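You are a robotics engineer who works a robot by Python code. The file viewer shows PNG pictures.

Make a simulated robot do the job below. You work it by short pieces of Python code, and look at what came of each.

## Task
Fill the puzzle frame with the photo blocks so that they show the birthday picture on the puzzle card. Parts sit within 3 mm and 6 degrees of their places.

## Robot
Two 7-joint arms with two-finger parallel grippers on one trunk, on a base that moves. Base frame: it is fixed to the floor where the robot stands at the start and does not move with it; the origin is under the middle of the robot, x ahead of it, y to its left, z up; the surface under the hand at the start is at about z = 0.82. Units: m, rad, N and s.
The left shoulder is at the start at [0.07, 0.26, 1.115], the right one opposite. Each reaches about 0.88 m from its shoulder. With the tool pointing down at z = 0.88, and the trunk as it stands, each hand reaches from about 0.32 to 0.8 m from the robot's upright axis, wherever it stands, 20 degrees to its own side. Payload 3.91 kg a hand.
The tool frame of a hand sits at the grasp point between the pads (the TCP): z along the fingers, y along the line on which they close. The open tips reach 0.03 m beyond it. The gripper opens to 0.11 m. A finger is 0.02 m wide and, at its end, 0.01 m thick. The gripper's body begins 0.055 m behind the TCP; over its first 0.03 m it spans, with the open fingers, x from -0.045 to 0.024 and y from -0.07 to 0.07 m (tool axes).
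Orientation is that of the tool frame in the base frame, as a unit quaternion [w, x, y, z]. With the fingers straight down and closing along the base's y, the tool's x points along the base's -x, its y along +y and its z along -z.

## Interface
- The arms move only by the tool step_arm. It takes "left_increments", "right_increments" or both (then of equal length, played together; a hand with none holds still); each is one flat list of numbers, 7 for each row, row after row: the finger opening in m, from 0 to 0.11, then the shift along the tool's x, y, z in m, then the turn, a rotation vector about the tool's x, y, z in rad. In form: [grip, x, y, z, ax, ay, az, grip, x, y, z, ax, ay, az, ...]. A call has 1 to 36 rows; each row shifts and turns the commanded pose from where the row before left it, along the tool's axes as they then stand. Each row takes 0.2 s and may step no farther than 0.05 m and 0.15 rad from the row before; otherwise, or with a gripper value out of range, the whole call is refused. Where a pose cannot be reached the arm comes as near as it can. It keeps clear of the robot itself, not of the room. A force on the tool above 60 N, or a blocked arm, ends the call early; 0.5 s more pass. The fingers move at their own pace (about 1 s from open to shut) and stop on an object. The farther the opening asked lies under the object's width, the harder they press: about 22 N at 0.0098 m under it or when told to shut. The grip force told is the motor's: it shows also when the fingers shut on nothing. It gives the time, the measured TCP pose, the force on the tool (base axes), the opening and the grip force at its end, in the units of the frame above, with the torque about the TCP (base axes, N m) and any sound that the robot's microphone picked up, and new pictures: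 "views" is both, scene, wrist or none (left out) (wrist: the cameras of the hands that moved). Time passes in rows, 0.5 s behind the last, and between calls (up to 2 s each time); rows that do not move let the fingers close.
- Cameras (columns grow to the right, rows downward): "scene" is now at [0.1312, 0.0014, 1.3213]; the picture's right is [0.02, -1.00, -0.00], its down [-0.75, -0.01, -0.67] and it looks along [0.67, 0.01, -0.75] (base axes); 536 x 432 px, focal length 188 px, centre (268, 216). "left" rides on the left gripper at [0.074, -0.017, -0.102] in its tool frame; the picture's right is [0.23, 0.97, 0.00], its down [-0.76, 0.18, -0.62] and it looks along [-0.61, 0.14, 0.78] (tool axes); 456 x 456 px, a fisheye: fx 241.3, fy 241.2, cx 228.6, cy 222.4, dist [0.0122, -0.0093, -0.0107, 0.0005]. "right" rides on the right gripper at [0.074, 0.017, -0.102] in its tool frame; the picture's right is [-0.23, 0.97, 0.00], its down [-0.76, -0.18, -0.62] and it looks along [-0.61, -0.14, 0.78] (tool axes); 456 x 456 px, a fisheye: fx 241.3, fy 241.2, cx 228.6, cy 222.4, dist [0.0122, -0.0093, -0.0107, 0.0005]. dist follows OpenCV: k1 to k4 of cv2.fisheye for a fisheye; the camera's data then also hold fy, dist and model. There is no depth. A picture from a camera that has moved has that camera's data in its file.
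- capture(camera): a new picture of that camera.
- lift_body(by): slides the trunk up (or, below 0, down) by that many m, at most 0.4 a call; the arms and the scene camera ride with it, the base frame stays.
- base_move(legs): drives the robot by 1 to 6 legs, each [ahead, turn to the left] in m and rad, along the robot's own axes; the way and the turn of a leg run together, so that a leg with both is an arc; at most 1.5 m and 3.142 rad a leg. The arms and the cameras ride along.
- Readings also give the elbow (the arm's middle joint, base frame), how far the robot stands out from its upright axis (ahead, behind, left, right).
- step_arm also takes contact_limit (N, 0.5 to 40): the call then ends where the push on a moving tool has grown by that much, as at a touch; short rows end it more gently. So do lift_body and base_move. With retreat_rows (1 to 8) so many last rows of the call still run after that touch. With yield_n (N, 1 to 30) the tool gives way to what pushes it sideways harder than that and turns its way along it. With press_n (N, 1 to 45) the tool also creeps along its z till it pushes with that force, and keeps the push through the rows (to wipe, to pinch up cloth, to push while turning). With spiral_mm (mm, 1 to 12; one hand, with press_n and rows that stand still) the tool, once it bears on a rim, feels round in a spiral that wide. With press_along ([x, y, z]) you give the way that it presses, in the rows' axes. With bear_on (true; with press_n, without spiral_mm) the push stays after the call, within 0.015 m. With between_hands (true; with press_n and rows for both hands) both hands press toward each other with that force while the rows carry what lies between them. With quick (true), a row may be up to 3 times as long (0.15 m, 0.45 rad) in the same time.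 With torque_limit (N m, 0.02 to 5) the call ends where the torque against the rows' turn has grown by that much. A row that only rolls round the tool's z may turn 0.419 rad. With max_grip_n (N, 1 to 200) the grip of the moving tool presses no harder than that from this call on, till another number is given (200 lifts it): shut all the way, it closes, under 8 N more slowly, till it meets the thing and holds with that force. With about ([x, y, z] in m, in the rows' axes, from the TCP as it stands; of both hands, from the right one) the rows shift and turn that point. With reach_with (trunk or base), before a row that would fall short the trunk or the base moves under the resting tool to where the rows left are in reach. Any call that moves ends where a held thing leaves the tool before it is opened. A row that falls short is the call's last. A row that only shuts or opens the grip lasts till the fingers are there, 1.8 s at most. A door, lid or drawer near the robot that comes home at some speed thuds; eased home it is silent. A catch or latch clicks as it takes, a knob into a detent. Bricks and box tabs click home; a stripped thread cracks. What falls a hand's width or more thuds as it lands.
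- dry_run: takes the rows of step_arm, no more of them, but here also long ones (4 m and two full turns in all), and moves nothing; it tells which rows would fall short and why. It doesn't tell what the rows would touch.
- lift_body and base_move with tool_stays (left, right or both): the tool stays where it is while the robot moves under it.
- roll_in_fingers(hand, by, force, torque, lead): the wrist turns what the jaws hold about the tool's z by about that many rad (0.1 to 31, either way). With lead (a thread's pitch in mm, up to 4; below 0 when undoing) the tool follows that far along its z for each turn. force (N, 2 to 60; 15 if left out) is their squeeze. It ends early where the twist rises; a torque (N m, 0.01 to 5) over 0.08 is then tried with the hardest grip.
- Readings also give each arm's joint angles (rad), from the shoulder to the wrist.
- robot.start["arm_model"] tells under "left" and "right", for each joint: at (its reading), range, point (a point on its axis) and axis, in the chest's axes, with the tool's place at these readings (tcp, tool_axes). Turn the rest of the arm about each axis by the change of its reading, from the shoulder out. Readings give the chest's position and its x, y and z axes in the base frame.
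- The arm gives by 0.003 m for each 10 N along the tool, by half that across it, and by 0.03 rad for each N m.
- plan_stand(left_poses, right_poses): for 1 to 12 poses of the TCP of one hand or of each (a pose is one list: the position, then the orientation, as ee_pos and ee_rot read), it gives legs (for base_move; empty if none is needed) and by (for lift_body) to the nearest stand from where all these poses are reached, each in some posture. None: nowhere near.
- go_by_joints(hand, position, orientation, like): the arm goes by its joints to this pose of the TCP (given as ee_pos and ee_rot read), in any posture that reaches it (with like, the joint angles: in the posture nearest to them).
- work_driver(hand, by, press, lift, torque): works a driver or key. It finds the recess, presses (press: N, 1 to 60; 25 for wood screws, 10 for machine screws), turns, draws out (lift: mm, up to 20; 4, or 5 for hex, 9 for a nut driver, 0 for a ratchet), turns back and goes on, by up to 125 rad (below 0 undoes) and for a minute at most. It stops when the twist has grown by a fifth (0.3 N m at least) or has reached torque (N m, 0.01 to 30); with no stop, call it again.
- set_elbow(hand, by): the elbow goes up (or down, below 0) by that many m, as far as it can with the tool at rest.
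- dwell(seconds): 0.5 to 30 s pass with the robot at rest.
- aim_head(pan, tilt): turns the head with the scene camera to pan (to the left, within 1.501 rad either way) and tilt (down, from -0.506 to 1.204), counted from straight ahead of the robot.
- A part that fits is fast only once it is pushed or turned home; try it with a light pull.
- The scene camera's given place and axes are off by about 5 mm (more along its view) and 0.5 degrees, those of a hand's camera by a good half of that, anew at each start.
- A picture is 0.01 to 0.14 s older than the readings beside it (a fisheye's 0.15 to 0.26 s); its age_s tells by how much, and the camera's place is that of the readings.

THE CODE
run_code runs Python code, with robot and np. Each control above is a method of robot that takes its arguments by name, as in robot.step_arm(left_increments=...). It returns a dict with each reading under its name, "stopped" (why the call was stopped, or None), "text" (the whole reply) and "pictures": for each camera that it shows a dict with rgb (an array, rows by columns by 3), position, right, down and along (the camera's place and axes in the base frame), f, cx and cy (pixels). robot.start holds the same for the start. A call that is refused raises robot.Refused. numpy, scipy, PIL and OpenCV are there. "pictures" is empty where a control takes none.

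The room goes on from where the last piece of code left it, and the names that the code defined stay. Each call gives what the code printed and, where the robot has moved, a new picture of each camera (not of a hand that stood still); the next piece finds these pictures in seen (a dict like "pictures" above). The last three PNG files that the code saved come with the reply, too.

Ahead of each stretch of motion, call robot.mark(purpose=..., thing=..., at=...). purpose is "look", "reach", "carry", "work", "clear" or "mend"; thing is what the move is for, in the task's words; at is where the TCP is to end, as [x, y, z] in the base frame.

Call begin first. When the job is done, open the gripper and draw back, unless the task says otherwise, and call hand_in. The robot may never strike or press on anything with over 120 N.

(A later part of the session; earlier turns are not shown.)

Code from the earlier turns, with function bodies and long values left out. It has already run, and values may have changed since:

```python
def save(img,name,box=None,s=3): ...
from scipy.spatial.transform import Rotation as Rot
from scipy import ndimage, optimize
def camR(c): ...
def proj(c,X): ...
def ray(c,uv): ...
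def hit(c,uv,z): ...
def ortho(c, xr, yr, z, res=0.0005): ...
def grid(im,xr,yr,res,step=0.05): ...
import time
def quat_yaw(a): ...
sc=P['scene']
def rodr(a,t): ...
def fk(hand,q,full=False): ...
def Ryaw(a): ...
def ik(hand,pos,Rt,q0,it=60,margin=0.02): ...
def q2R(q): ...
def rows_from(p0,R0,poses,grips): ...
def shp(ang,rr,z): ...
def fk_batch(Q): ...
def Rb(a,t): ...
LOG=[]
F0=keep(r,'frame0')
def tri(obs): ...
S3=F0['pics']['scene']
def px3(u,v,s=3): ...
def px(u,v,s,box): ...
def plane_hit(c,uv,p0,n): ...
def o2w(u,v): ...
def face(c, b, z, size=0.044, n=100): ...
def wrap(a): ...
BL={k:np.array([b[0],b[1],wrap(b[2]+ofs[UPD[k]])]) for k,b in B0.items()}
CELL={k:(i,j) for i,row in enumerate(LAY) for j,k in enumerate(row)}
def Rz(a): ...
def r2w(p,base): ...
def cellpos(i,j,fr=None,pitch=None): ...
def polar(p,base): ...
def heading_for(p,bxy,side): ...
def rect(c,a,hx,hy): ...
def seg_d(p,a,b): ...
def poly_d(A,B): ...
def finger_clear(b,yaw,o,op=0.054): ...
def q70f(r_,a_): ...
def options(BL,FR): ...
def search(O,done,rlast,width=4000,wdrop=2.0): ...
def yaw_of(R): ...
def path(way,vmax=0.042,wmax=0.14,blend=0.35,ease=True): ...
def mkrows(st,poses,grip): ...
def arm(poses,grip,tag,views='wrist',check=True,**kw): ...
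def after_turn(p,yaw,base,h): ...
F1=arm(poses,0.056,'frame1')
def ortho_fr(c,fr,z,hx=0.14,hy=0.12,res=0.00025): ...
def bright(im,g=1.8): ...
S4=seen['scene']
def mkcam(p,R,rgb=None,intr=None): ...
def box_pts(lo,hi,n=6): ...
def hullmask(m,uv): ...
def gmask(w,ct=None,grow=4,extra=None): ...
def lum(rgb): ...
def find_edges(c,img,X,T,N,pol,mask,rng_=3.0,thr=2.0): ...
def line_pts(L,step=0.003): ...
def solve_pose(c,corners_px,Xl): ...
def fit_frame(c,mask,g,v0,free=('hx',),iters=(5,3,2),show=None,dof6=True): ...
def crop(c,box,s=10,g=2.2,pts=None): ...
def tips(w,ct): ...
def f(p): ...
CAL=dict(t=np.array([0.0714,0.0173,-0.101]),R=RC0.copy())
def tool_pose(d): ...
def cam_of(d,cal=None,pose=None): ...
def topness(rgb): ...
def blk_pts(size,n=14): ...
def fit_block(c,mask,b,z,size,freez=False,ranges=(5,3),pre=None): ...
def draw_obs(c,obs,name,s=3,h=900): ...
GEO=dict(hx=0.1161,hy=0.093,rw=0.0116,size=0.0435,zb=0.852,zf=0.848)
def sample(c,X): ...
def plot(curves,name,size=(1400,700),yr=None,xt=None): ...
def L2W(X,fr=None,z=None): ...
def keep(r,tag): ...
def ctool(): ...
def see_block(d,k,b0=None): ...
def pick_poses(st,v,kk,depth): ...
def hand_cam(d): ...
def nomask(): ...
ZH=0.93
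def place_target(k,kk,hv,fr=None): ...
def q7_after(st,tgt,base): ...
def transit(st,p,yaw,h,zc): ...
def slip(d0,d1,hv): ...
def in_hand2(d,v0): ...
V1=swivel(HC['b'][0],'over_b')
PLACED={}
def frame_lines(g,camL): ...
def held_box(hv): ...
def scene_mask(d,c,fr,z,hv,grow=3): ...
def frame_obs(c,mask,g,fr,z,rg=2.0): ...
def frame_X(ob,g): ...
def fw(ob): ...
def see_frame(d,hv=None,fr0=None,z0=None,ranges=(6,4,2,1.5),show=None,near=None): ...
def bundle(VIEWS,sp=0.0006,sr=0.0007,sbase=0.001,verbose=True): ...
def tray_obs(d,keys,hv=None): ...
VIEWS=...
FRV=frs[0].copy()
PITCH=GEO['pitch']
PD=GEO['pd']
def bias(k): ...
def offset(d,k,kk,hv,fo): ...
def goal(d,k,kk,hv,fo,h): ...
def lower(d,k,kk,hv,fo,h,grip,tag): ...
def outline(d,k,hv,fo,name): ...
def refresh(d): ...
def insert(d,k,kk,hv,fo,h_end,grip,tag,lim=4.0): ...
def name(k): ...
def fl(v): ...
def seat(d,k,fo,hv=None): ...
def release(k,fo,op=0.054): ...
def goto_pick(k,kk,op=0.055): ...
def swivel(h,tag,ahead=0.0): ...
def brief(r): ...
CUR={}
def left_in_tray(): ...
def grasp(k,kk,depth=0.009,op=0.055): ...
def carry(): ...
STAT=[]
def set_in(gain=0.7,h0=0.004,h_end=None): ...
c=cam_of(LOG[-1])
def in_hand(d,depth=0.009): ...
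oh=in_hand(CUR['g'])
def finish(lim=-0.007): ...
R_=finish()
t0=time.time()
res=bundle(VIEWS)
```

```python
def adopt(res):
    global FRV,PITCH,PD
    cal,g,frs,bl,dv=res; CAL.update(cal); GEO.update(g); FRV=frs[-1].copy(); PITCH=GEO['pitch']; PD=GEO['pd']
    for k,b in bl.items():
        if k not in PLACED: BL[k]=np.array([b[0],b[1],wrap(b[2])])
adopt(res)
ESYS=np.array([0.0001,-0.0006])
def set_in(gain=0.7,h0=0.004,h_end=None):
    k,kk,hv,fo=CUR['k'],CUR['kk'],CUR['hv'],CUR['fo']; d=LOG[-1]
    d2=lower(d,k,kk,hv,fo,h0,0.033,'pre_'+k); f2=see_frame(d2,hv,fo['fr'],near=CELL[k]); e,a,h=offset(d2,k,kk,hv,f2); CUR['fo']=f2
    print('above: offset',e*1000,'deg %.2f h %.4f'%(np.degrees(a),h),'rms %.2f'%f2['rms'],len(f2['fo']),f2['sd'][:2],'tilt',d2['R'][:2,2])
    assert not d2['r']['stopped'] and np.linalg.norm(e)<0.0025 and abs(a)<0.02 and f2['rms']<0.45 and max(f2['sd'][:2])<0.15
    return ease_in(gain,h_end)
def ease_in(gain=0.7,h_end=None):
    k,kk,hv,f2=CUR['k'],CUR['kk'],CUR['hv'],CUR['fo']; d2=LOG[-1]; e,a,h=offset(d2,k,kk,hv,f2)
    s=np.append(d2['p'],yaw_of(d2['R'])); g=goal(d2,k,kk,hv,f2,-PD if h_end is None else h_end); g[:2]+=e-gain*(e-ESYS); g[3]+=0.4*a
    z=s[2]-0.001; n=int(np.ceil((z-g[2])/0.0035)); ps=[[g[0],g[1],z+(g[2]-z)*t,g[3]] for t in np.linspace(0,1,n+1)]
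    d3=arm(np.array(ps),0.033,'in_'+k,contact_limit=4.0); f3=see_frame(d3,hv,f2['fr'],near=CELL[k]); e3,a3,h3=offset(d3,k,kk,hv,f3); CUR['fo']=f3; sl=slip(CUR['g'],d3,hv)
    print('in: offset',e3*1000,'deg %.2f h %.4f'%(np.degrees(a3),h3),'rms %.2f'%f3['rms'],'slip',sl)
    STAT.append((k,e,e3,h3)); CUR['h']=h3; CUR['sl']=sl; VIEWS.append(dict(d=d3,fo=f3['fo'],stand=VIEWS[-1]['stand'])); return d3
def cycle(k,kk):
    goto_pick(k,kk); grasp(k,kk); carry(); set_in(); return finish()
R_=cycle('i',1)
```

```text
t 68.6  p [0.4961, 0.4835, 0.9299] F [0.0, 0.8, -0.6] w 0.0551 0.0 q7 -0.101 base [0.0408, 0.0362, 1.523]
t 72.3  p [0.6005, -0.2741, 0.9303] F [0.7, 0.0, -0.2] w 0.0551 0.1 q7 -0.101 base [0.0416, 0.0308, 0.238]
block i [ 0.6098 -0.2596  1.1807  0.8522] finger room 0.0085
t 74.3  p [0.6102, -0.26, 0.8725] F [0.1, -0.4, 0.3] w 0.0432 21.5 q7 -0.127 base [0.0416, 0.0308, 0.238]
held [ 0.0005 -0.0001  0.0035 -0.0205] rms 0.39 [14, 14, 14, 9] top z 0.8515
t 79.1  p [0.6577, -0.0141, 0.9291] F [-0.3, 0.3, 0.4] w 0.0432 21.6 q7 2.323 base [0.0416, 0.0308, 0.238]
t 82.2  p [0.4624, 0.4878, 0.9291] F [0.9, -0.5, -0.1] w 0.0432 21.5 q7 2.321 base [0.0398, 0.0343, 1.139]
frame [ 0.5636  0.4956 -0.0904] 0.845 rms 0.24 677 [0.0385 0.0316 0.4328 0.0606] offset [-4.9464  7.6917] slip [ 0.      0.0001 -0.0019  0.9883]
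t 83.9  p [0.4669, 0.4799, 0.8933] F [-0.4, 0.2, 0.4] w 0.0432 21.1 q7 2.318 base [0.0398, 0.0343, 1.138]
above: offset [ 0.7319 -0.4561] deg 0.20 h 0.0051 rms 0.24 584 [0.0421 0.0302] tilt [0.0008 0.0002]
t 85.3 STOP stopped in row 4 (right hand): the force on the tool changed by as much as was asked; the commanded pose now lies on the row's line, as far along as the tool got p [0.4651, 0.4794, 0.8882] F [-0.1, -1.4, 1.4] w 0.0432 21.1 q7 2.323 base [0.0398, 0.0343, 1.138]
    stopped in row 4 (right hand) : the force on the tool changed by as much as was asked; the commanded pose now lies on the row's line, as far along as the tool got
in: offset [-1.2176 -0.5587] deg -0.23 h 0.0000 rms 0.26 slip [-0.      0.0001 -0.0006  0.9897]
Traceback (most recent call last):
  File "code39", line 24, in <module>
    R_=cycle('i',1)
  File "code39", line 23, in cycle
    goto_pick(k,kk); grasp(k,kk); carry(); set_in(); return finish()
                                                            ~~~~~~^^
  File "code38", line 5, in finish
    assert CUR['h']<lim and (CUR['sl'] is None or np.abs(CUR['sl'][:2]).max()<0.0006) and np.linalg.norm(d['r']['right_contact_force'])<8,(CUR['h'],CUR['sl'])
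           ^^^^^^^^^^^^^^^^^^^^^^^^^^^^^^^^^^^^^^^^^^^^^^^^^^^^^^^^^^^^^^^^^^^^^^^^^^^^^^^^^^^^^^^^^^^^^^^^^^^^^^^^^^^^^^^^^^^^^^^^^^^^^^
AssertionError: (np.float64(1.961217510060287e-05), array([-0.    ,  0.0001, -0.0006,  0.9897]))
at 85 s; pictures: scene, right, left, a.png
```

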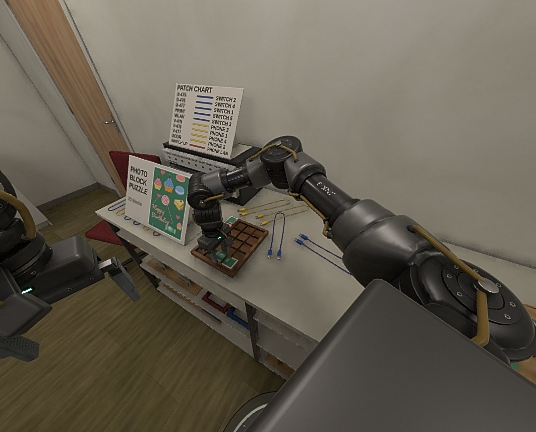

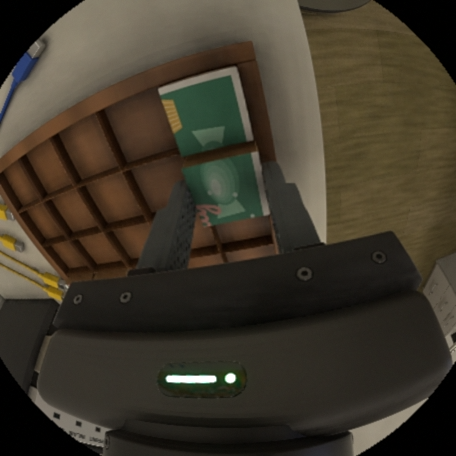

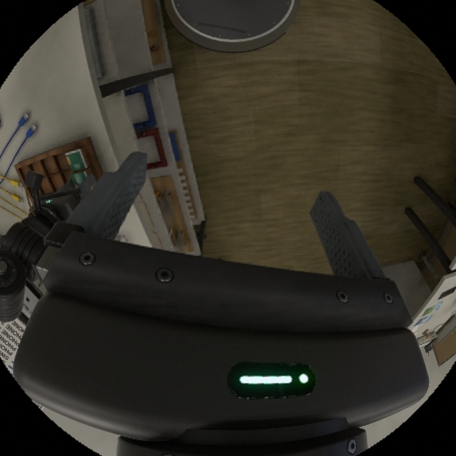

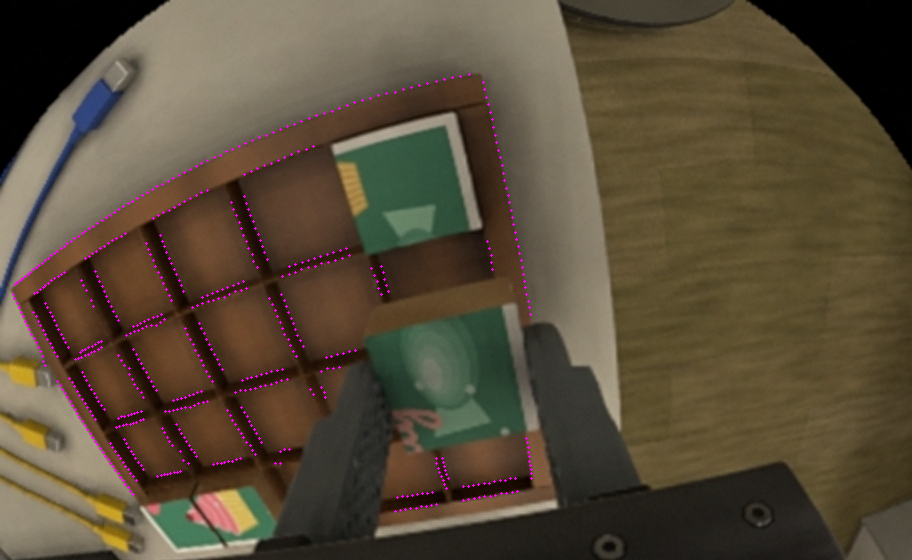

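```python
def ease_in(gain=0.9,h_end=None,up=-0.0005):
    k,kk,hv,f2=CUR['k'],CUR['kk'],CUR['hv'],CUR['fo']; d2=LOG[-1]; e,a,h=offset(d2,k,kk,hv,f2)
    s=np.append(d2['p'],yaw_of(d2['R'])); g=goal(d2,k,kk,hv,f2,-PD if h_end is None else h_end); g[:2]+=(1-gain)*e; g[3]+=0.4*a
    z=s[2]+up; n=int(np.ceil((z-g[2])/0.0035)); ps=[[g[0],g[1],z+(g[2]-z)*t,g[3]] for t in np.linspace(0,1,n+1)]
    d3=arm(np.array(ps),0.033,'in_'+k,contact_limit=4.0); f3=see_frame(d3,hv,f2['fr'],near=CELL[k]); e3,a3,h3=offset(d3,k,kk,hv,f3); CUR['fo']=f3; sl=slip(CUR['g'],d3,hv)
    print('in: offset',e3*1000,'deg %.2f h %.4f'%(np.degrees(a3),h3),'rms %.2f'%f3['rms'],'slip',sl)
    STAT.append((k,e,e3,h3)); CUR['h']=h3; CUR['sl']=sl; VIEWS.append(dict(d=d3,fo=f3['fo'],stand=VIEWS[-1]['stand'])); return d3
print(CUR['fo']['fr'])
D=ease_in(1.0,up=0.0008)
print(CUR['fo']['fr'])
R_=finish()
```

```text
[ 0.5643  0.497  -0.0899]
t 86.6  p [0.4675, 0.4805, 0.8778] F [-0.5, -0.4, -0.3] w 0.0432 21.5 q7 2.306 base [0.0398, 0.0343, 1.138]
in: offset [0.3212 0.1386] deg 0.00 h -0.0087 rms 0.26 slip [-0.0002  0.      0.0017  0.9847]
[ 0.5646  0.4969 -0.0891]
t 87.9  p [0.4671, 0.4809, 0.9132] F [-0.8, -0.9, -0.4] w 0.054 0.1 q7 2.32 base [0.0398, 0.0343, 1.138]
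frame [ 0.5645  0.4966 -0.0878] 0.8451 rms 0.26 seat of i [-0.29  0.03 -0.   -0.73  0.23 14.  ]
at 88 s; pictures: scene, right, b.png
```

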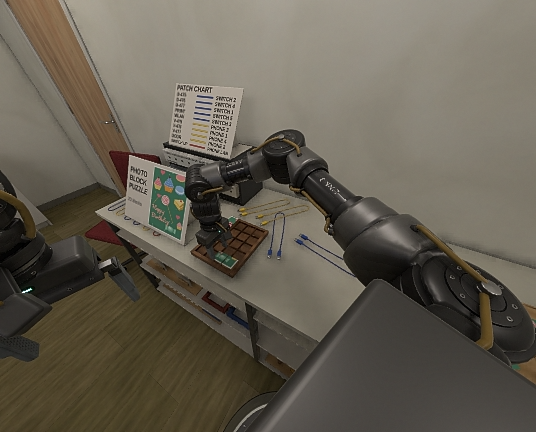

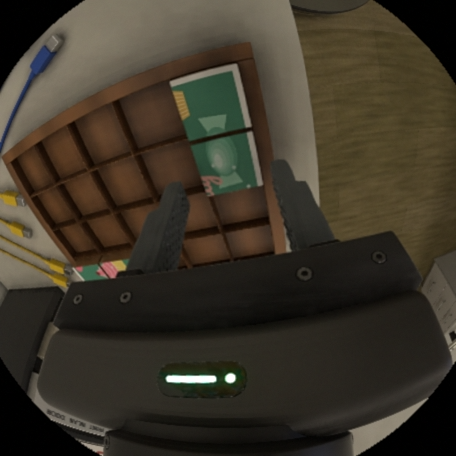

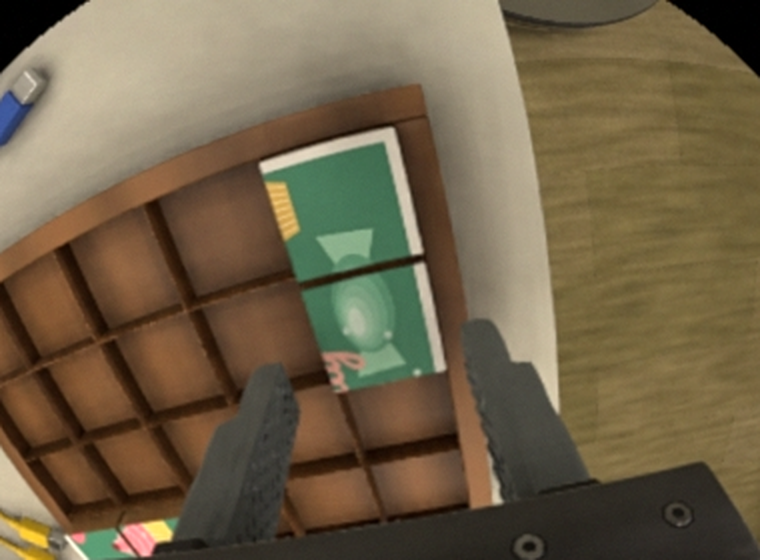

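```python
def bias(k):
    i,j=CELL[k]; return Rz(FRV[2])[:2,:2]@np.array([0.00035*((i==4)-(i==0)),0.00035*((j==3)-(j==0))])
def lower(d,k,kk,hv,fo,h,grip,tag):
    g=goal(d,k,kk,hv,fo,h); s=np.append(d['p'],yaw_of(d['R'])); H=s[2]-g[2]; ps=[]
    for a,dz in ((0.6,H-0.008),(1,0.0195),(1,0.011),(1,0.006),(1,0.0028),(1,0.0008),(1,0)):
        q=s+(g-s)*a; q[2]=g[2]+dz; ps.append(q)
    return arm(np.array(ps),grip,tag)
def set_in(gain=0.8,h0=0.0025,h_end=None):
    k,kk,hv,fo=CUR['k'],CUR['kk'],CUR['hv'],CUR['fo']; d=LOG[-1]
    d2=lower(d,k,kk,hv,fo,h0,0.033,'pre_'+k); f2=see_frame(d2,hv,fo['fr'],near=CELL[k]); e,a,h=offset(d2,k,kk,hv,f2); CUR['fo']=f2
    print('above: offset',e*1000,'deg %.2f h %.4f'%(np.degrees(a),h),'rms %.2f'%f2['rms'],len(f2['fo']),f2['sd'][:2],'tilt',d2['R'][:2,2])
    assert not d2['r']['stopped'] and np.linalg.norm(e)<0.0025 and abs(a)<0.02 and f2['rms']<0.45 and max(f2['sd'][:2])<0.15
    return ease_in(gain,h_end)
R_=cycle('f',1)
```

```text
t 90.5  p [0.8057, 0.2805, 0.9267] F [0.3, 0.7, -0.3] w 0.0548 0.1 q7 0.243 base [0.0398, 0.0343, 1.138]
t 93.6  p [0.6449, -0.4928, 0.9269] F [0.7, 0.5, 0.0] w 0.0548 0.1 q7 0.246 base [0.0416, 0.0361, 0.109]
block f [ 0.6517 -0.4851  0.0053  0.8517] finger room 0.0110
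t 95.6  p [0.6528, -0.4869, 0.8733] F [0.9, 0.2, -0.3] w 0.043 22.5 q7 0.274 base [0.0416, 0.0361, 0.11]
held [ 0.0003  0.      0.0031 -0.0216] rms 0.37 [13, 14, 13, 14] top z 0.8528
t 98.6  p [0.711, -0.091, 0.9257] F [0.3, -0.4, -0.8] w 0.043 21.6 q7 1.906 base [0.0416, 0.0361, 0.11]
t 101.5  p [0.5588, 0.4756, 0.9278] F [-0.4, -0.2, -0.3] w 0.043 21.9 q7 1.911 base [0.0379, 0.0339, 1.001]
frame [ 0.5651  0.4967 -0.088 ] 0.8446 rms 0.21 655 [0.03   0.0245 0.3438 0.0456] offset [-2.402   5.8364] slip [ 0.     -0.      0.0009  0.9893]
t 103.0  p [0.562, 0.4714, 0.8932] F [0.3, 0.3, -0.5] w 0.043 21.9 q7 1.913 base [0.0379, 0.0339, 1.001]
above: offset [-0.0378 -0.805 ] deg -0.08 h 0.0036 rms 0.21 572 [0.0305 0.0223] tilt [-0.0022  0.0027]
t 104.3  p [0.5615, 0.4724, 0.877] F [0.5, 0.0, -0.3] w 0.043 22.6 q7 1.904 base [0.0379, 0.0339, 1.001]
in: offset [0.3936 0.211 ] deg -0.03 h -0.0093 rms 0.24 slip [ 0.     -0.      0.0014  0.991 ]
t 105.5  p [0.5627, 0.4708, 0.9134] F [0.2, -0.5, 0.3] w 0.0539 0.1 q7 1.908 base [0.0379, 0.0339, 1.001]
frame [ 0.566   0.4981 -0.0885] 0.8482 rms 0.22 seat of f [ 0.19 -0.5  -0.14  0.22  0.2  13.  ]
at 105 s; pictures: scene, right, left, a.png, b.png
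```

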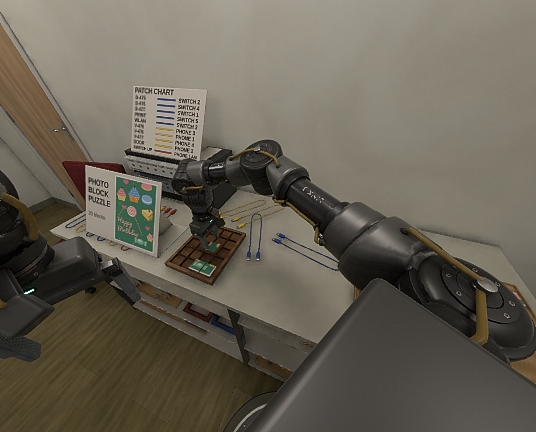

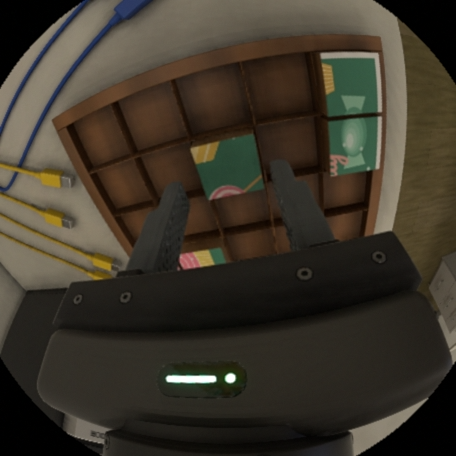

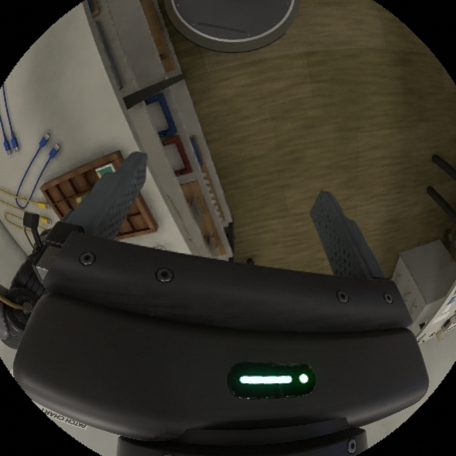

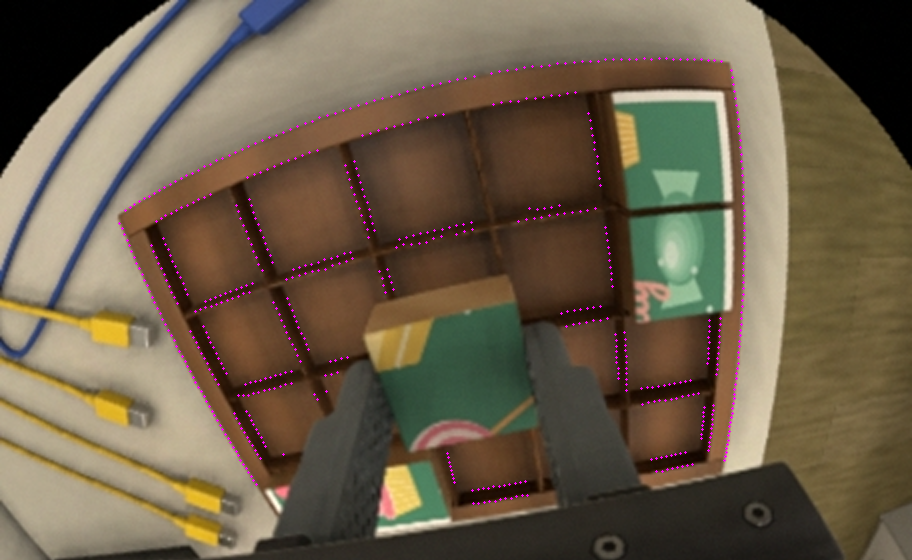

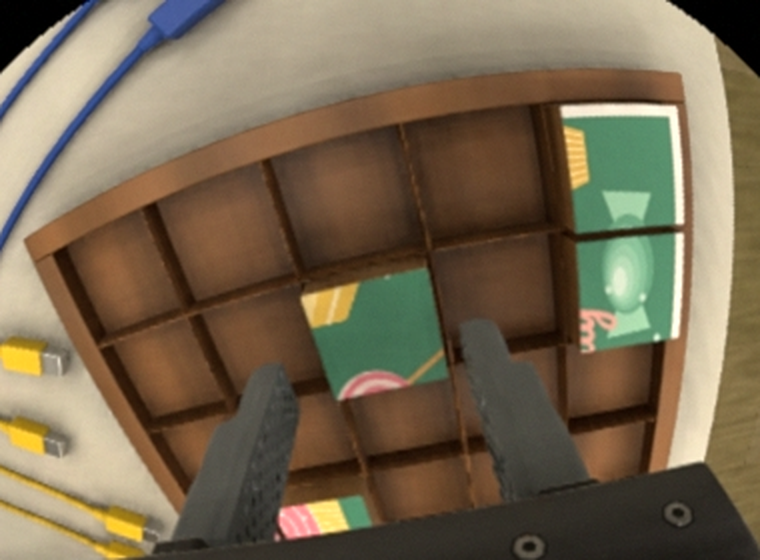

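```python
def precheck(k,kk):
    st=LOG[-1]; hp=heading_for(BL[k],st['chest'][:2],-1); base=np.array([*st['chest'][:2],st['base'][2]]); y0=yaw_of(st['R'])
    tgt=after_turn([BL[k][0],BL[k][1],ZH],BL[k][2]+kk*np.pi/2,base,hp[0]); tgt[3]=y0+wrap(tgt[3]-y0); q7=q7_after(st,tgt,base); tgt[3]+=2*np.pi*(int(q7>np.pi)-int(q7<-np.pi)); q7=q7_after(st,tgt,base)
    xy,yaw=place_target(k,kk,np.zeros(4)); hc=heading_for(xy,st['chest'][:2],1); t2=after_turn([*xy,ZH],yaw,base,hc[0]); t2[3]=tgt[3]+wrap(t2[3]-tgt[3])
    q72=q7_after(st,t2,base); t2[3]+=2*np.pi*(int(q72>np.pi)-int(q72<-np.pi)); q72=q7_after(st,t2,base)
    s=np.append(st['p'],y0); dn=np.array([0,0,-0.06,0]); sh_=r2w([0.07,-0.26,0],base)[:2]
    out=lambda t: np.append(0.01*(t[:2]-sh_)/np.linalg.norm(t[:2]-sh_),[0,0])
    ps=[s+(tgt-s)*t for t in (0.25,0.5,0.75,1)]+[tgt+dn+out(tgt),tgt]+[tgt+(t2-tgt)*t for t in (0.25,0.5,0.75,1)]+[t2+dn+out(t2)]
    txt=robot.dry_run(right_increments=mkrows(st,np.array(ps),0.05))['text']
    print('--',k,CELL[k],'pick h %.0f r %.3f a %.0f q7 %.2f, place h %.0f r %.3f a %.0f q7 %.2f:'%(np.degrees(hp[0]),hp[1],hp[2],q7,np.degrees(hc[0]),hc[1],hc[2],q72),txt[:200]); assert 'short' not in txt
def cycle(k,kk):
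    i,j=CELL[k]; nb=[(i,j-1),(i,j+1)] if kk%2==0 else [(i-1,j),(i+1,j)]
    assert not any(CELL[p] in nb for p in PLACED)
    precheck(k,kk); goto_pick(k,kk); grasp(k,kk); carry(); set_in(); return finish()
R_=cycle('g',1)
R_=cycle('j',2)
```

```text
-- g (0, 2) pick h 12 r 0.603 a -46 q7 0.05, place h 66 r 0.585 a -13 q7 1.75: every row is in reach
t 109.4  p [0.8872, 0.0743, 0.9275] F [0.1, -0.4, -0.5] w 0.055 0.1 q7 0.056 base [0.0379, 0.0339, 1.001]
t 112.1  p [0.6572, -0.5468, 0.9288] F [0.1, -0.6, -0.2] w 0.055 0.1 q7 0.056 base [0.0385, 0.0343, 0.199]
block g [ 0.6606 -0.545   0.0304  0.8518] finger room 0.0559
t 114.9  p [0.6604, -0.5465, 0.8736] F [-0.6, -0.2, 0.1] w 0.0429 21.6 q7 0.061 base [0.0385, 0.0343, 0.199]
held [-0.0005  0.      0.003  -0.0207] rms 0.33 [13, 14, 11, 14] top z 0.8518
t 117.5  p [0.7421, -0.232, 0.9313] F [0.0, -0.6, -0.2] w 0.0429 21.9 q7 1.728 base [0.0385, 0.0343, 0.199]
t 120.7  p [0.6567, 0.465, 0.9304] F [-0.6, 1.4, -0.6] w 0.0429 22.4 q7 1.724 base [0.0423, 0.0332, 1.168]
frame [ 0.5641  0.4953 -0.0897] 0.8457 rms 0.23 639 [0.0329 0.0311 0.3688 0.0601] offset [0.4358 1.0149] slip [0.0001 0.     0.0007 0.9903]
t 122.4  p [0.6569, 0.4642, 0.8906] F [-0.3, 0.4, 0.5] w 0.0429 22.0 q7 1.731 base [0.0423, 0.0332, 1.168]
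above: offset [ 0.5048 -0.4414] deg 0.08 h 0.0031 rms 0.22 508 [0.0313 0.0285] tilt [-0.0023 -0.003 ]
t 124.5  p [0.6556, 0.4645, 0.8765] F [0.3, -1.1, 0.1] w 0.0429 22.0 q7 1.735 base [0.0423, 0.0332, 1.168]
in: offset [0.2099 0.0155] deg 0.10 h -0.0114 rms 0.24 slip [0.     0.     0.0025 0.9894]
t 125.6  p [0.6554, 0.4652, 0.9135] F [-0.3, -0.4, 0.0] w 0.0538 0.0 q7 1.728 base [0.0423, 0.0332, 1.168]
frame [ 0.5647  0.496  -0.0904] 0.8458 rms 0.21 seat of g [-0.31  0.31  0.07 -0.12  0.13 14.  ]
-- j (1, 2) pick h 12 r 0.482 a -27 q7 0.81, place h 61 r 0.585 a -2 q7 0.24: every row is in reach
t 127.7  p [0.6741, 0.3081, 0.9304] F [0.3, -0.4, -0.6] w 0.0549 0.1 q7 0.925 base [0.0423, 0.0332, 1.168]
t 131.2  p [0.6294, -0.3267, 0.9283] F [0.5, -0.3, 0.7] w 0.0549 0.1 q7 0.929 base [0.0434, 0.0354, 0.211]
block j [ 0.6339 -0.3216 -1.6502  0.8518] finger room 0.0131
t 133.3  p [0.6344, -0.3229, 0.872] F [-0.5, -0.5, -0.1] w 0.0431 22.0 q7 0.899 base [0.0434, 0.0354, 0.211]
held [-0.0001 -0.0001  0.0027 -0.0205] rms 0.39 [12, 13, 13, 13] top z 0.8519
t 135.5  p [0.7405, -0.1098, 0.9309] F [0.2, 0.8, -0.9] w 0.0431 21.8 q7 0.353 base [0.0434, 0.0354, 0.211]
t 138.3  p [0.6064, 0.4709, 0.9307] F [0.0, -0.1, -0.5] w 0.0431 22.2 q7 0.356 base [0.0427, 0.0354, 1.064]
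frame [ 0.5643  0.4969 -0.0904] 0.8437 rms 0.20 393 [0.0314 0.0369 0.4317 0.0686] offset [-3.2192  1.627 ] slip [ 0.     -0.     -0.0014  0.9892]
t 139.8  p [0.6099, 0.4682, 0.8907] F [0.8, 0.3, 0.4] w 0.0431 21.8 q7 0.347 base [0.0427, 0.0354, 1.064]
above: offset [ 0.5446 -0.6018] deg -0.23 h 0.0032 rms 0.17 322 [0.026  0.0354] tilt [-0.0034 -0.0018]
t 141.2  p [0.6103, 0.469, 0.8763] F [0.2, -0.6, -0.4] w 0.0431 22.1 q7 0.344 base [0.0427, 0.0354, 1.064]
in: offset [0.0256 0.2727] deg -0.23 h -0.0092 rms 0.17 slip [-0.0002  0.      0.004   0.9577]
t 142.3  p [0.6069, 0.4687, 0.912] F [-0.7, 0.0, -0.2] w 0.0542 0.1 q7 0.347 base [0.0427, 0.0354, 1.064]
frame [ 0.5642  0.4966 -0.09  ] 0.8467 rms 0.17 seat of j [ 0.57  0.08 -0.14  0.13  0.17 13.  ]
at 142 s; pictures: scene, right, left, a.png, b.png
```

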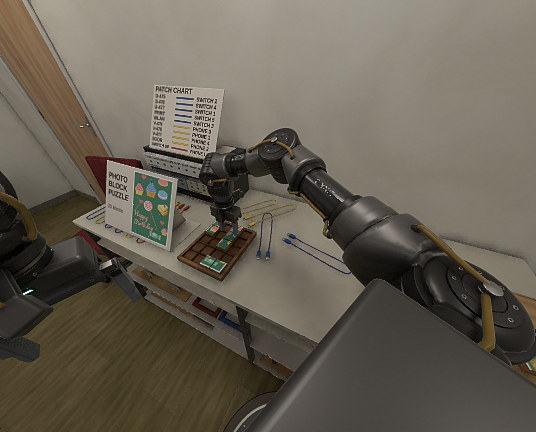

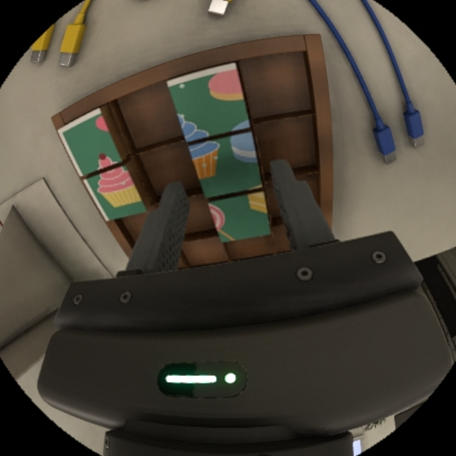

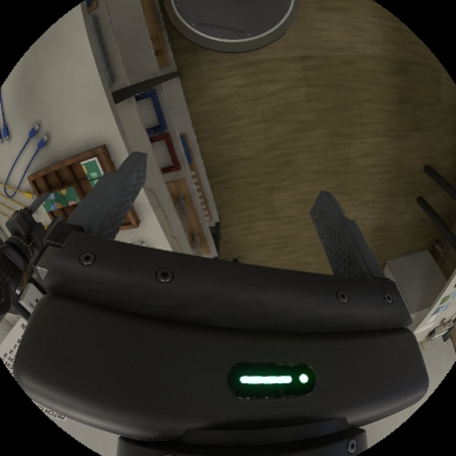

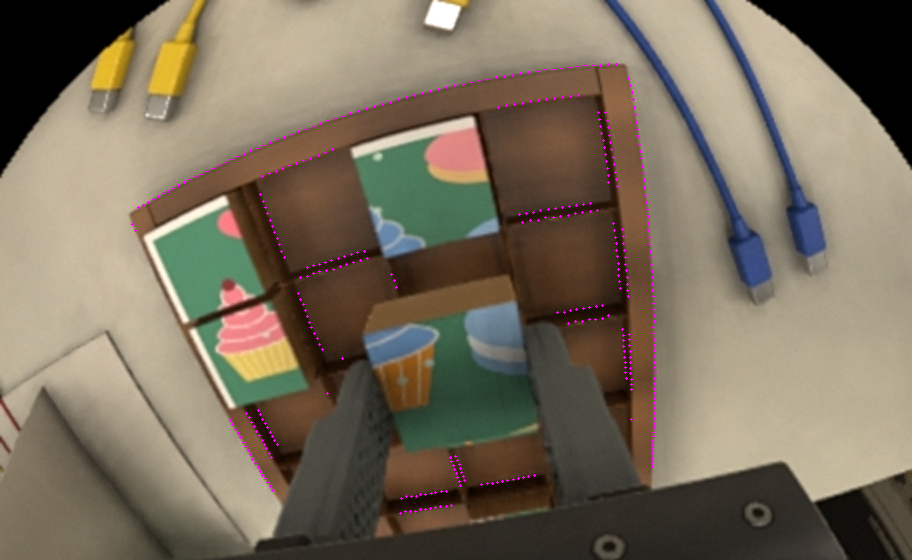

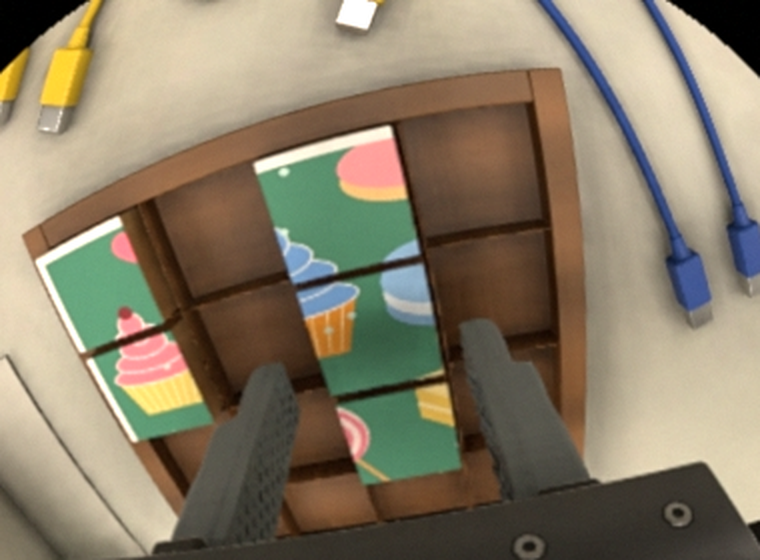

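```python
c0=cam_of(F0); c1=cam_of(V1)
print('card foot',tri([(c0,px3(740,567)),(c1,px3(148,637))]))
print('sheet back corner',hit(c0,np.array(px3(505,636)),0.824),hit(cam_of(F1),np.array(px3(362,732)),0.824))
foot=tri([(c0,px3(740,567)),(c1,px3(148,637))])[0]
n0=np.cross(ray(c0,np.array(px3(740,567))),ray(c0,np.array(px3(570,800))))
for cc,uv in ((sc,px3(91,419)),(S3,px3(738,435)),(S4,px(547,235,8,(180,140)))): print('card top right',plane_hit(cc,uv,c0['position'],n0))
ct=ctool()
for uv in ((452,362),(38,375),(421,280),(54,324)):
    d_=ray(ct,np.array(uv,float)); print(uv,[ (ct['position']+d_*(x-ct['position'][0])/d_[0]).round(3).tolist() for x in (0.024,0.03)])
PRE=np.array([-0.0003,0.0004])
def lower(d,k,kk,hv,fo,h,grip,tag):
    g=goal(d,k,kk,hv,fo,h); g[:2]+=PRE; s=np.append(d['p'],yaw_of(d['R'])); H=s[2]-g[2]; ps=[]
    for a,dz in ((0.6,H-0.008),(1,0.0195),(1,0.011),(1,0.006),(1,0.0028),(1,0.0008),(1,0)):
        q=s+(g-s)*a; q[2]=g[2]+dz; ps.append(q)
    return arm(np.array(ps),grip,tag)
R_=cycle('p',3)
```

```text
card foot (array([0.4683, 0.6799, 0.822 ]), [[0.3, -0.6], [-1.0, -0.2]])
sheet back corner [0.6554 0.6628 0.824 ] [0.6571 0.6649 0.824 ]
card top right [0.6414 0.6918 1.0657]
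card top right [0.6794 0.7263 1.0502]
card top right [-2.1625 -2.2288  3.0294]
(452, 362) [[0.024, 0.053, -0.099], [0.03, 0.048, -0.099]]
(38, 375) [[0.024, -0.052, -0.095], [0.03, -0.043, -0.096]]
(421, 280) [[0.024, 0.054, -0.076], [0.03, 0.049, -0.079]]
(54, 324) [[0.024, -0.052, -0.076], [0.03, -0.044, -0.079]]
-- p (0, 3) pick h 12 r 0.368 a -22 q7 -0.53, place h 58 r 0.584 a -5 q7 -1.33: every row is in reach
t 144.8  p [0.5879, 0.2009, 0.9296] F [-0.7, -0.1, -0.1] w 0.0548 0.1 q7 -0.478 base [0.0427, 0.0354, 1.064]
t 147.8  p [0.522, -0.2736, 0.9298] F [0.1, 0.4, 0.0] w 0.0548 0.0 q7 -0.475 base [0.041, 0.0348, 0.201]
block p [ 0.5285 -0.27   -1.3894  0.8522] finger room 0.0185
t 149.9  p [0.5283, -0.2691, 0.8729] F [0.9, 0.0, -0.3] w 0.0427 21.7 q7 -0.548 base [0.041, 0.0348, 0.203]
held [ 0.0012 -0.0001  0.0032 -0.0206] rms 0.35 [14, 14, 14, 10] top z 0.852
t 152.9  p [0.7396, -0.138, 0.9285] F [0.5, 0.0, 0.1] w 0.0427 21.6 q7 -1.323 base [0.041, 0.0348, 0.203]
t 155.8  p [0.6474, 0.4236, 0.9291] F [-0.6, -0.4, 0.3] w 0.0427 21.9 q7 -1.326 base [0.0453, 0.0321, 1.013]
frame [ 0.5648  0.4967 -0.0899] 0.8442 rms 0.27 453 [0.0346 0.049  0.5688 0.0737] offset [-4.0779  3.4719] slip [-0.      0.     -0.0013  0.986 ]
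t 158.0  p [0.6516, 0.4203, 0.8903] F [0.1, -0.5, -0.3] w 0.0427 22.0 q7 -1.326 base [0.0453, 0.0321, 1.013]
above: offset [-0.0913  0.0419] deg 0.22 h 0.0022 rms 0.24 330 [0.0313 0.0474] tilt [ 0.0007 -0.0038]
t 159.3 STOP stopped in row 4 (right hand): the force on the tool changed by as much as was asked; the commanded pose now lies on the row's line, as far along as the tool got p [0.6506, 0.4194, 0.8888] F [0.4, 0.8, 0.0] w 0.0427 21.9 q7 -1.316 base [0.0453, 0.0321, 1.013]
    stopped in row 4 (right hand) : the force on the tool changed by as much as was asked; the commanded pose now lies on the row's line, as far along as the tool got
in: offset [-0.7543  1.1986] deg -0.32 h -0.0002 rms 0.28 slip [-0.0001  0.     -0.0012  0.99  ]
Traceback (most recent call last):
  File "code43", line 17, in <module>
    R_=cycle('p',3)
  File "code42", line 15, in cycle
    precheck(k,kk); goto_pick(k,kk); grasp(k,kk); carry(); set_in(); return finish()
                                                                            ~~~~~~^^
  File "code38", line 5, in finish
    assert CUR['h']<lim and (CUR['sl'] is None or np.abs(CUR['sl'][:2]).max()<0.0006) and np.linalg.norm(d['r']['right_contact_force'])<8,(CUR['h'],CUR['sl'])
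           ^^^^^^^^^^^^^^^^^^^^^^^^^^^^^^^^^^^^^^^^^^^^^^^^^^^^^^^^^^^^^^^^^^^^^^^^^^^^^^^^^^^^^^^^^^^^^^^^^^^^^^^^^^^^^^^^^^^^^^^^^^^^^^
AssertionError: (np.float64(-0.0001944399529748564), array([-0.0001,  0.    , -0.0012,  0.99  ]))
at 159 s; pictures: scene, right, left, a.png
```

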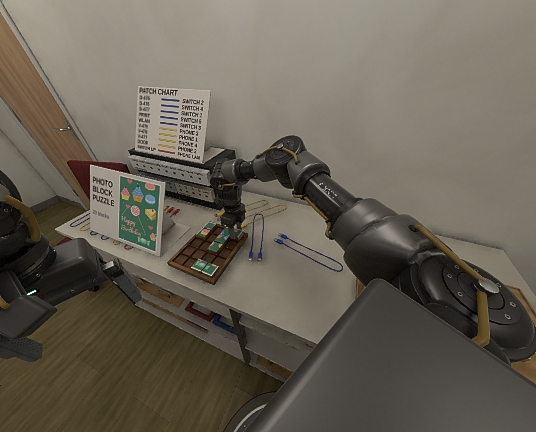

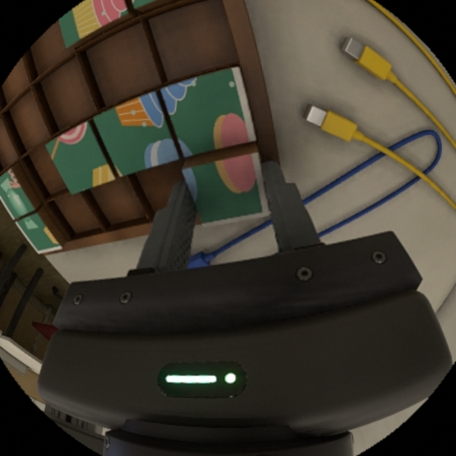

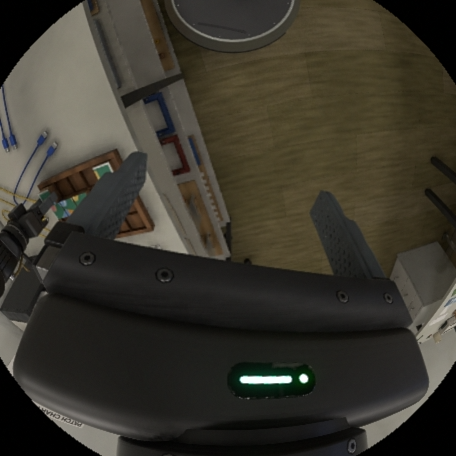

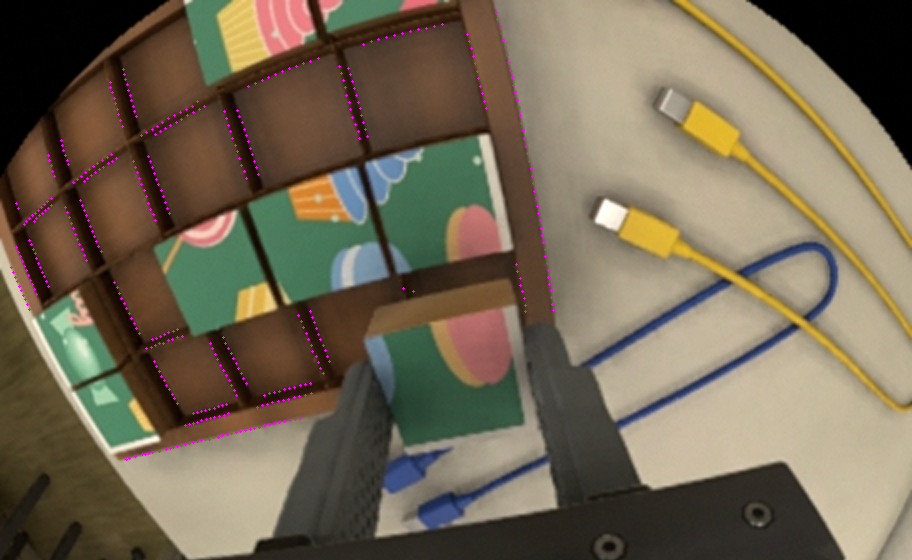

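```python
for n_,d in enumerate(LOG):
    if d['tag'].startswith(('over_','pre_','in_')) and 'right' in d['pics']:
        k=d['tag'].split('_')[1]
        print('%-7s'%d['tag'],'tilt',(d['R'][:2,2]*1000).round(1),'yaw %.2f'%np.degrees(yaw_of(d['R'])),'pe-p',((d.get('pe',d['p'])-d['p'])*1000).round(1),'p',d['p'],'q',d['q'],'chest',d['chest'])
```

```text
over_b  tilt [-0.3  2.4] yaw 174.78 pe-p [-0.1  0.1 -0.3] p [0.4635 0.4319 0.9288] q [ 1.789  0.391 -2.032  1.662 -1.178  0.164  0.869] chest [0.0415 0.0341 1.2137]
pre_b   tilt [1.9 3.3] yaw 174.90 pe-p [-1.  -1.2  1.2] p [0.4633 0.4337 0.893 ] q [ 1.719  0.377 -2.047  1.621 -1.143  0.115  0.85 ] chest [0.042  0.0338 1.2137]
in_b    tilt [1.  1.9] yaw 174.92 pe-p [ 0.3 -0.6 -2.2] p [0.4612 0.4352 0.8795] q [ 1.689  0.367 -2.054  1.599 -1.129  0.098  0.838] chest [0.0419 0.0335 1.2137]
over_s  tilt [-2.7 -0.2] yaw 84.66 pe-p [-1.1 -1.9 -1.9] p [0.6161 0.5664 0.9306] q [ 1.688  0.7   -2.009  0.951 -1.325  0.283  1.78 ] chest [0.0439 0.034  1.2178]
pre_s   tilt [-1.9 -2.1] yaw 84.65 pe-p [ 0.8 -1.5 -0.4] p [0.6176 0.563  0.8923] q [ 1.646  0.696 -2.072  0.958 -1.225  0.305  1.813] chest [0.0409 0.0339 1.2144]
in_s    tilt [7.4 3.3] yaw 84.64 pe-p [-0.7 -1.3 -0.8] p [0.6181 0.5636 0.8774] q [ 1.614  0.693 -2.065  0.951 -1.197  0.286  1.819] chest [0.041  0.0338 1.2144]
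over_a  tilt [4.1 2.7] yaw 174.49 pe-p [-0.2 -0.1  1.2] p [0.6642 0.5559 0.93  ] q [ 1.801  0.901 -2.264  1.03  -1.192  0.375  0.202] chest [0.0411 0.0348 1.222 ]
pre_a   tilt [2.7 3.4] yaw 174.51 pe-p [ 0.1 -0.6  0.9] p [0.6632 0.5599 0.8922] q [ 1.71   0.885 -2.222  0.986 -1.148  0.361  0.201] chest [0.0425 0.0343 1.2136]
in_a    tilt [-3.  -4.4] yaw 174.96 pe-p [0.  0.7 0.4] p [0.6634 0.56   0.8773] q [ 1.669  0.866 -2.225  0.939 -1.126  0.386  0.182] chest [0.0425 0.0343 1.2136]
over_i  tilt [ 1.1 -0.3] yaw 85.34 pe-p [ 0.4  0.1 -0.8] p [0.462  0.4877 0.9299] q [ 1.744  0.344 -1.983  1.445 -1.241  0.204  2.321] chest [0.0413 0.0352 1.2121]
pre_i   tilt [0.8 0.2] yaw 84.84 pe-p [-0.1 -1.6 -1.7] p [0.467  0.4815 0.895 ] q [ 1.677  0.36  -1.991  1.44  -1.203  0.148  2.318] chest [0.0418 0.035  1.2121]
in_i    tilt [0.4 2. ] yaw 84.42 pe-p [-1.4 -1.4 -0.7] p [0.4665 0.4808 0.8889] q [ 1.665  0.358 -1.99   1.436 -1.199  0.14   2.323] chest [0.0416 0.0348 1.2121]
in_i    tilt [-0.5 -1.6] yaw 84.70 pe-p [-0.8 -0.9  0. ] p [0.4683 0.4814 0.8778] q [ 1.646  0.353 -1.997  1.415 -1.187  0.131  2.306] chest [0.0417 0.035  1.2121]
over_f  tilt [ 5.5 -3. ] yaw 85.27 pe-p [-1.5 -3.1  0.5] p [0.5603 0.4787 0.9273] q [ 1.691  0.195 -2.025  0.998 -1.272  0.323  1.911] chest [0.0428 0.0339 1.2146]
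pre_f   tilt [-2.2  2.7] yaw 84.72 pe-p [-0.8 -0.1  1.1] p [0.5628 0.4715 0.8921] q [ 1.628  0.215 -2.018  0.997 -1.227  0.283  1.913] chest [0.0422 0.0343 1.2135]
in_f    tilt [ 4.1 -2.4] yaw 84.73 pe-p [-0.7  0.3 -0.2] p [0.5622 0.4721 0.8772] q [ 1.602  0.201 -2.026  0.969 -1.213  0.274  1.904] chest [0.0422 0.0345 1.2135]
over_g  tilt [-2.5 -3.6] yaw 85.33 pe-p [-0.1  0.1 -1.7] p [0.6568 0.4649 0.9321] q [ 1.721  0.55  -2.047  1.012 -1.299  0.319  1.724] chest [0.0421 0.0346 1.2093]
pre_g   tilt [-2.3 -3. ] yaw 84.80 pe-p [-0.9 -0.6 -0.5] p [0.6578 0.4648 0.8911] q [ 1.644  0.546 -2.037  0.986 -1.243  0.288  1.731] chest [0.0424 0.0345 1.2092]
in_g    tilt [ 6.5 -0.3] yaw 84.81 pe-p [-1.1 -1.6 -0.7] p [0.6567 0.4661 0.8772] q [ 1.616  0.539 -2.035  0.976 -1.22   0.269  1.735] chest [0.0424 0.0343 1.2093]
over_j  tilt [-1.9  7.1] yaw 175.02 pe-p [0.2 0.6 0.4] p [0.6062 0.4703 0.9303] q [ 1.763  0.339 -2.196  1.077 -1.143  0.419  0.356] chest [0.0418 0.0333 1.2151]
pre_j   tilt [-3.4 -1.8] yaw 174.49 pe-p [ 0.6  0.2 -0.2] p [0.6093 0.468  0.8909] q [ 1.686  0.328 -2.203  1.025 -1.101  0.393  0.347] chest [0.0415 0.0336 1.2151]
in_j    tilt [-3.2 -0.3] yaw 174.52 pe-p [ 0.1 -1.  -1.3] p [0.6102 0.47   0.8776] q [ 1.658  0.321 -2.204  1.004 -1.084  0.386  0.344] chest [0.0415 0.0337 1.2151]
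over_p  tilt [ 1.7 -3.1] yaw -94.31 pe-p [-1.3  1.2  0.3] p [0.6487 0.4224 0.9288] q [ 1.752  0.387 -2.183  1.08  -1.157  0.396 -1.326] chest [0.0408 0.035  1.2181]
pre_p   tilt [ 0.7 -3.8] yaw -95.06 pe-p [-1.6  0.4 -0.8] p [0.6532 0.4199 0.8911] q [ 1.679  0.382 -2.189  1.037 -1.11   0.372 -1.326] chest [0.0413 0.0346 1.2181]
in_p    tilt [-2.   7.1] yaw -95.72 pe-p [-2.2 -0.2  2. ] p [0.6528 0.4196 0.8868] q [ 1.674  0.389 -2.182  1.045 -1.101  0.361 -1.316] chest [0.0411 0.0345 1.218 ]
at 159 s; pictures: none, as the robot has not moved
```

```python
def bias(k):
    i,j=CELL[k]; return Rz(FRV[2])[:2,:2]@np.array([0.0001*((i==4)-(i==0)),0.0001*((j==3)-(j==0))])
def mkrows(st,poses,grip,kappa=0.5):
    g=np.broadcast_to(grip,len(poses)); Ry=Ryaw(yaw_of(st['R'])); R0=Rot.from_rotvec(kappa*Rot.from_matrix(st['R']@Ry.T).as_rotvec()).as_matrix()@Ry
    return rows_from(st['p'],R0,[(q[:3],Ryaw(q[3])) for q in poses],g)
def arm(poses,grip,tag,views='wrist',check=True,kappa=0.5,**kw):
    st=LOG[-1]; rows=mkrows(st,poses,grip,kappa)
    if check:
        d=robot.dry_run(right_increments=rows)
        if 'short' in d['text']: raise RuntimeError(d['text'])
    r=robot.step_arm(right_increments=rows,views=views,**kw); brief(r); return keep(r,tag)
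EXTRA=np.array([0.0,0.00035]); PRE=np.array([-0.0003,0.00025])
def ease_in(gain=0.85,h_end=None,up=-0.0005,extra=None,kappa=0.0):
    k,kk,hv,f2=CUR['k'],CUR['kk'],CUR['hv'],CUR['fo']; d2=LOG[-1]; e,a,h=offset(d2,k,kk,hv,f2); extra=EXTRA if extra is None else extra
    s=np.append(d2['p'],yaw_of(d2['R'])); g=s.copy(); g[2]+=(-PD-0.0003 if h_end is None else h_end)-h
    g[:2]+=-gain*e-extra+kappa*0.044*d2['R'][:2,2]; g[3]-=0.5*a
    z=s[2]+up; n=int(np.ceil((z-0.0015-g[2])/0.0035)); ps=[[g[0],g[1],z,g[3]]]+[[g[0],g[1],z-0.0015+(g[2]-z+0.0015)*t,g[3]] for t in np.linspace(0,1,n+1)]
    d3=arm(np.array(ps),0.033,'in_'+k,kappa=kappa,contact_limit=4.0); f3=see_frame(d3,hv,f2['fr'],near=CELL[k]); e3,a3,h3=offset(d3,k,kk,hv,f3); CUR['fo']=f3; sl=slip(CUR['g'],d3,hv)
    print('in: offset',e3*1000,'extra',(e3-e-(g[:2]-s[:2]))*1000,'deg %.2f h %.4f'%(np.degrees(a3),h3),'rms %.2f'%f3['rms'],'slip',sl,'tilt',d3['R'][:2,2])
    STAT.append((k,e,e3,h3)); CUR['h']=h3; CUR['sl']=sl; VIEWS.append(dict(d=d3,fo=f3['fo'],stand=VIEWS[-1]['stand'])); return d3
def brief(r):
    print('t',r['time'],'STOP '+str(r['stopped'])[:90] if r['stopped'] else '','p',r['right_ee_pos'],'F',r['right_contact_force'],'w',r['right_grip_width'],'q7',r['right_joint angles'][6],'base',r['robot x, y, heading'])
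    known=set(robot.start.keys())
    for k_,v_ in r.items():
        if k_ not in known and 'allow a turn' not in k_ and not k_.startswith('stopped'): print('   ',k_,':',v_)
D=ease_in(0.9,up=0.001,extra=np.zeros(2),kappa=0.5)
R_=finish()
```

```text
t 160.6  p [0.6516, 0.4185, 0.8766] F [-0.1, -1.8, 0.5] w 0.0427 q7 -1.326 base [0.0453, 0.0321, 1.013]
in: offset [-0.435   0.1267] extra [-0.292  -0.1772] deg 0.07 h -0.0104 rms 0.24 slip [-0.0001 -0.     -0.0034  0.9868] tilt [-0.0014 -0.001 ]
t 162.2  p [0.6505, 0.4193, 0.9122] F [-0.1, -0.6, 0.3] w 0.0541 q7 -1.323 base [0.0453, 0.0321, 1.013]
frame [ 0.5648  0.4962 -0.0887] 0.8437 rms 0.27 seat of p [-0.47  0.38  0.01 -0.34  0.14 14.  ]
at 162 s; pictures: scene, right, b.png
```

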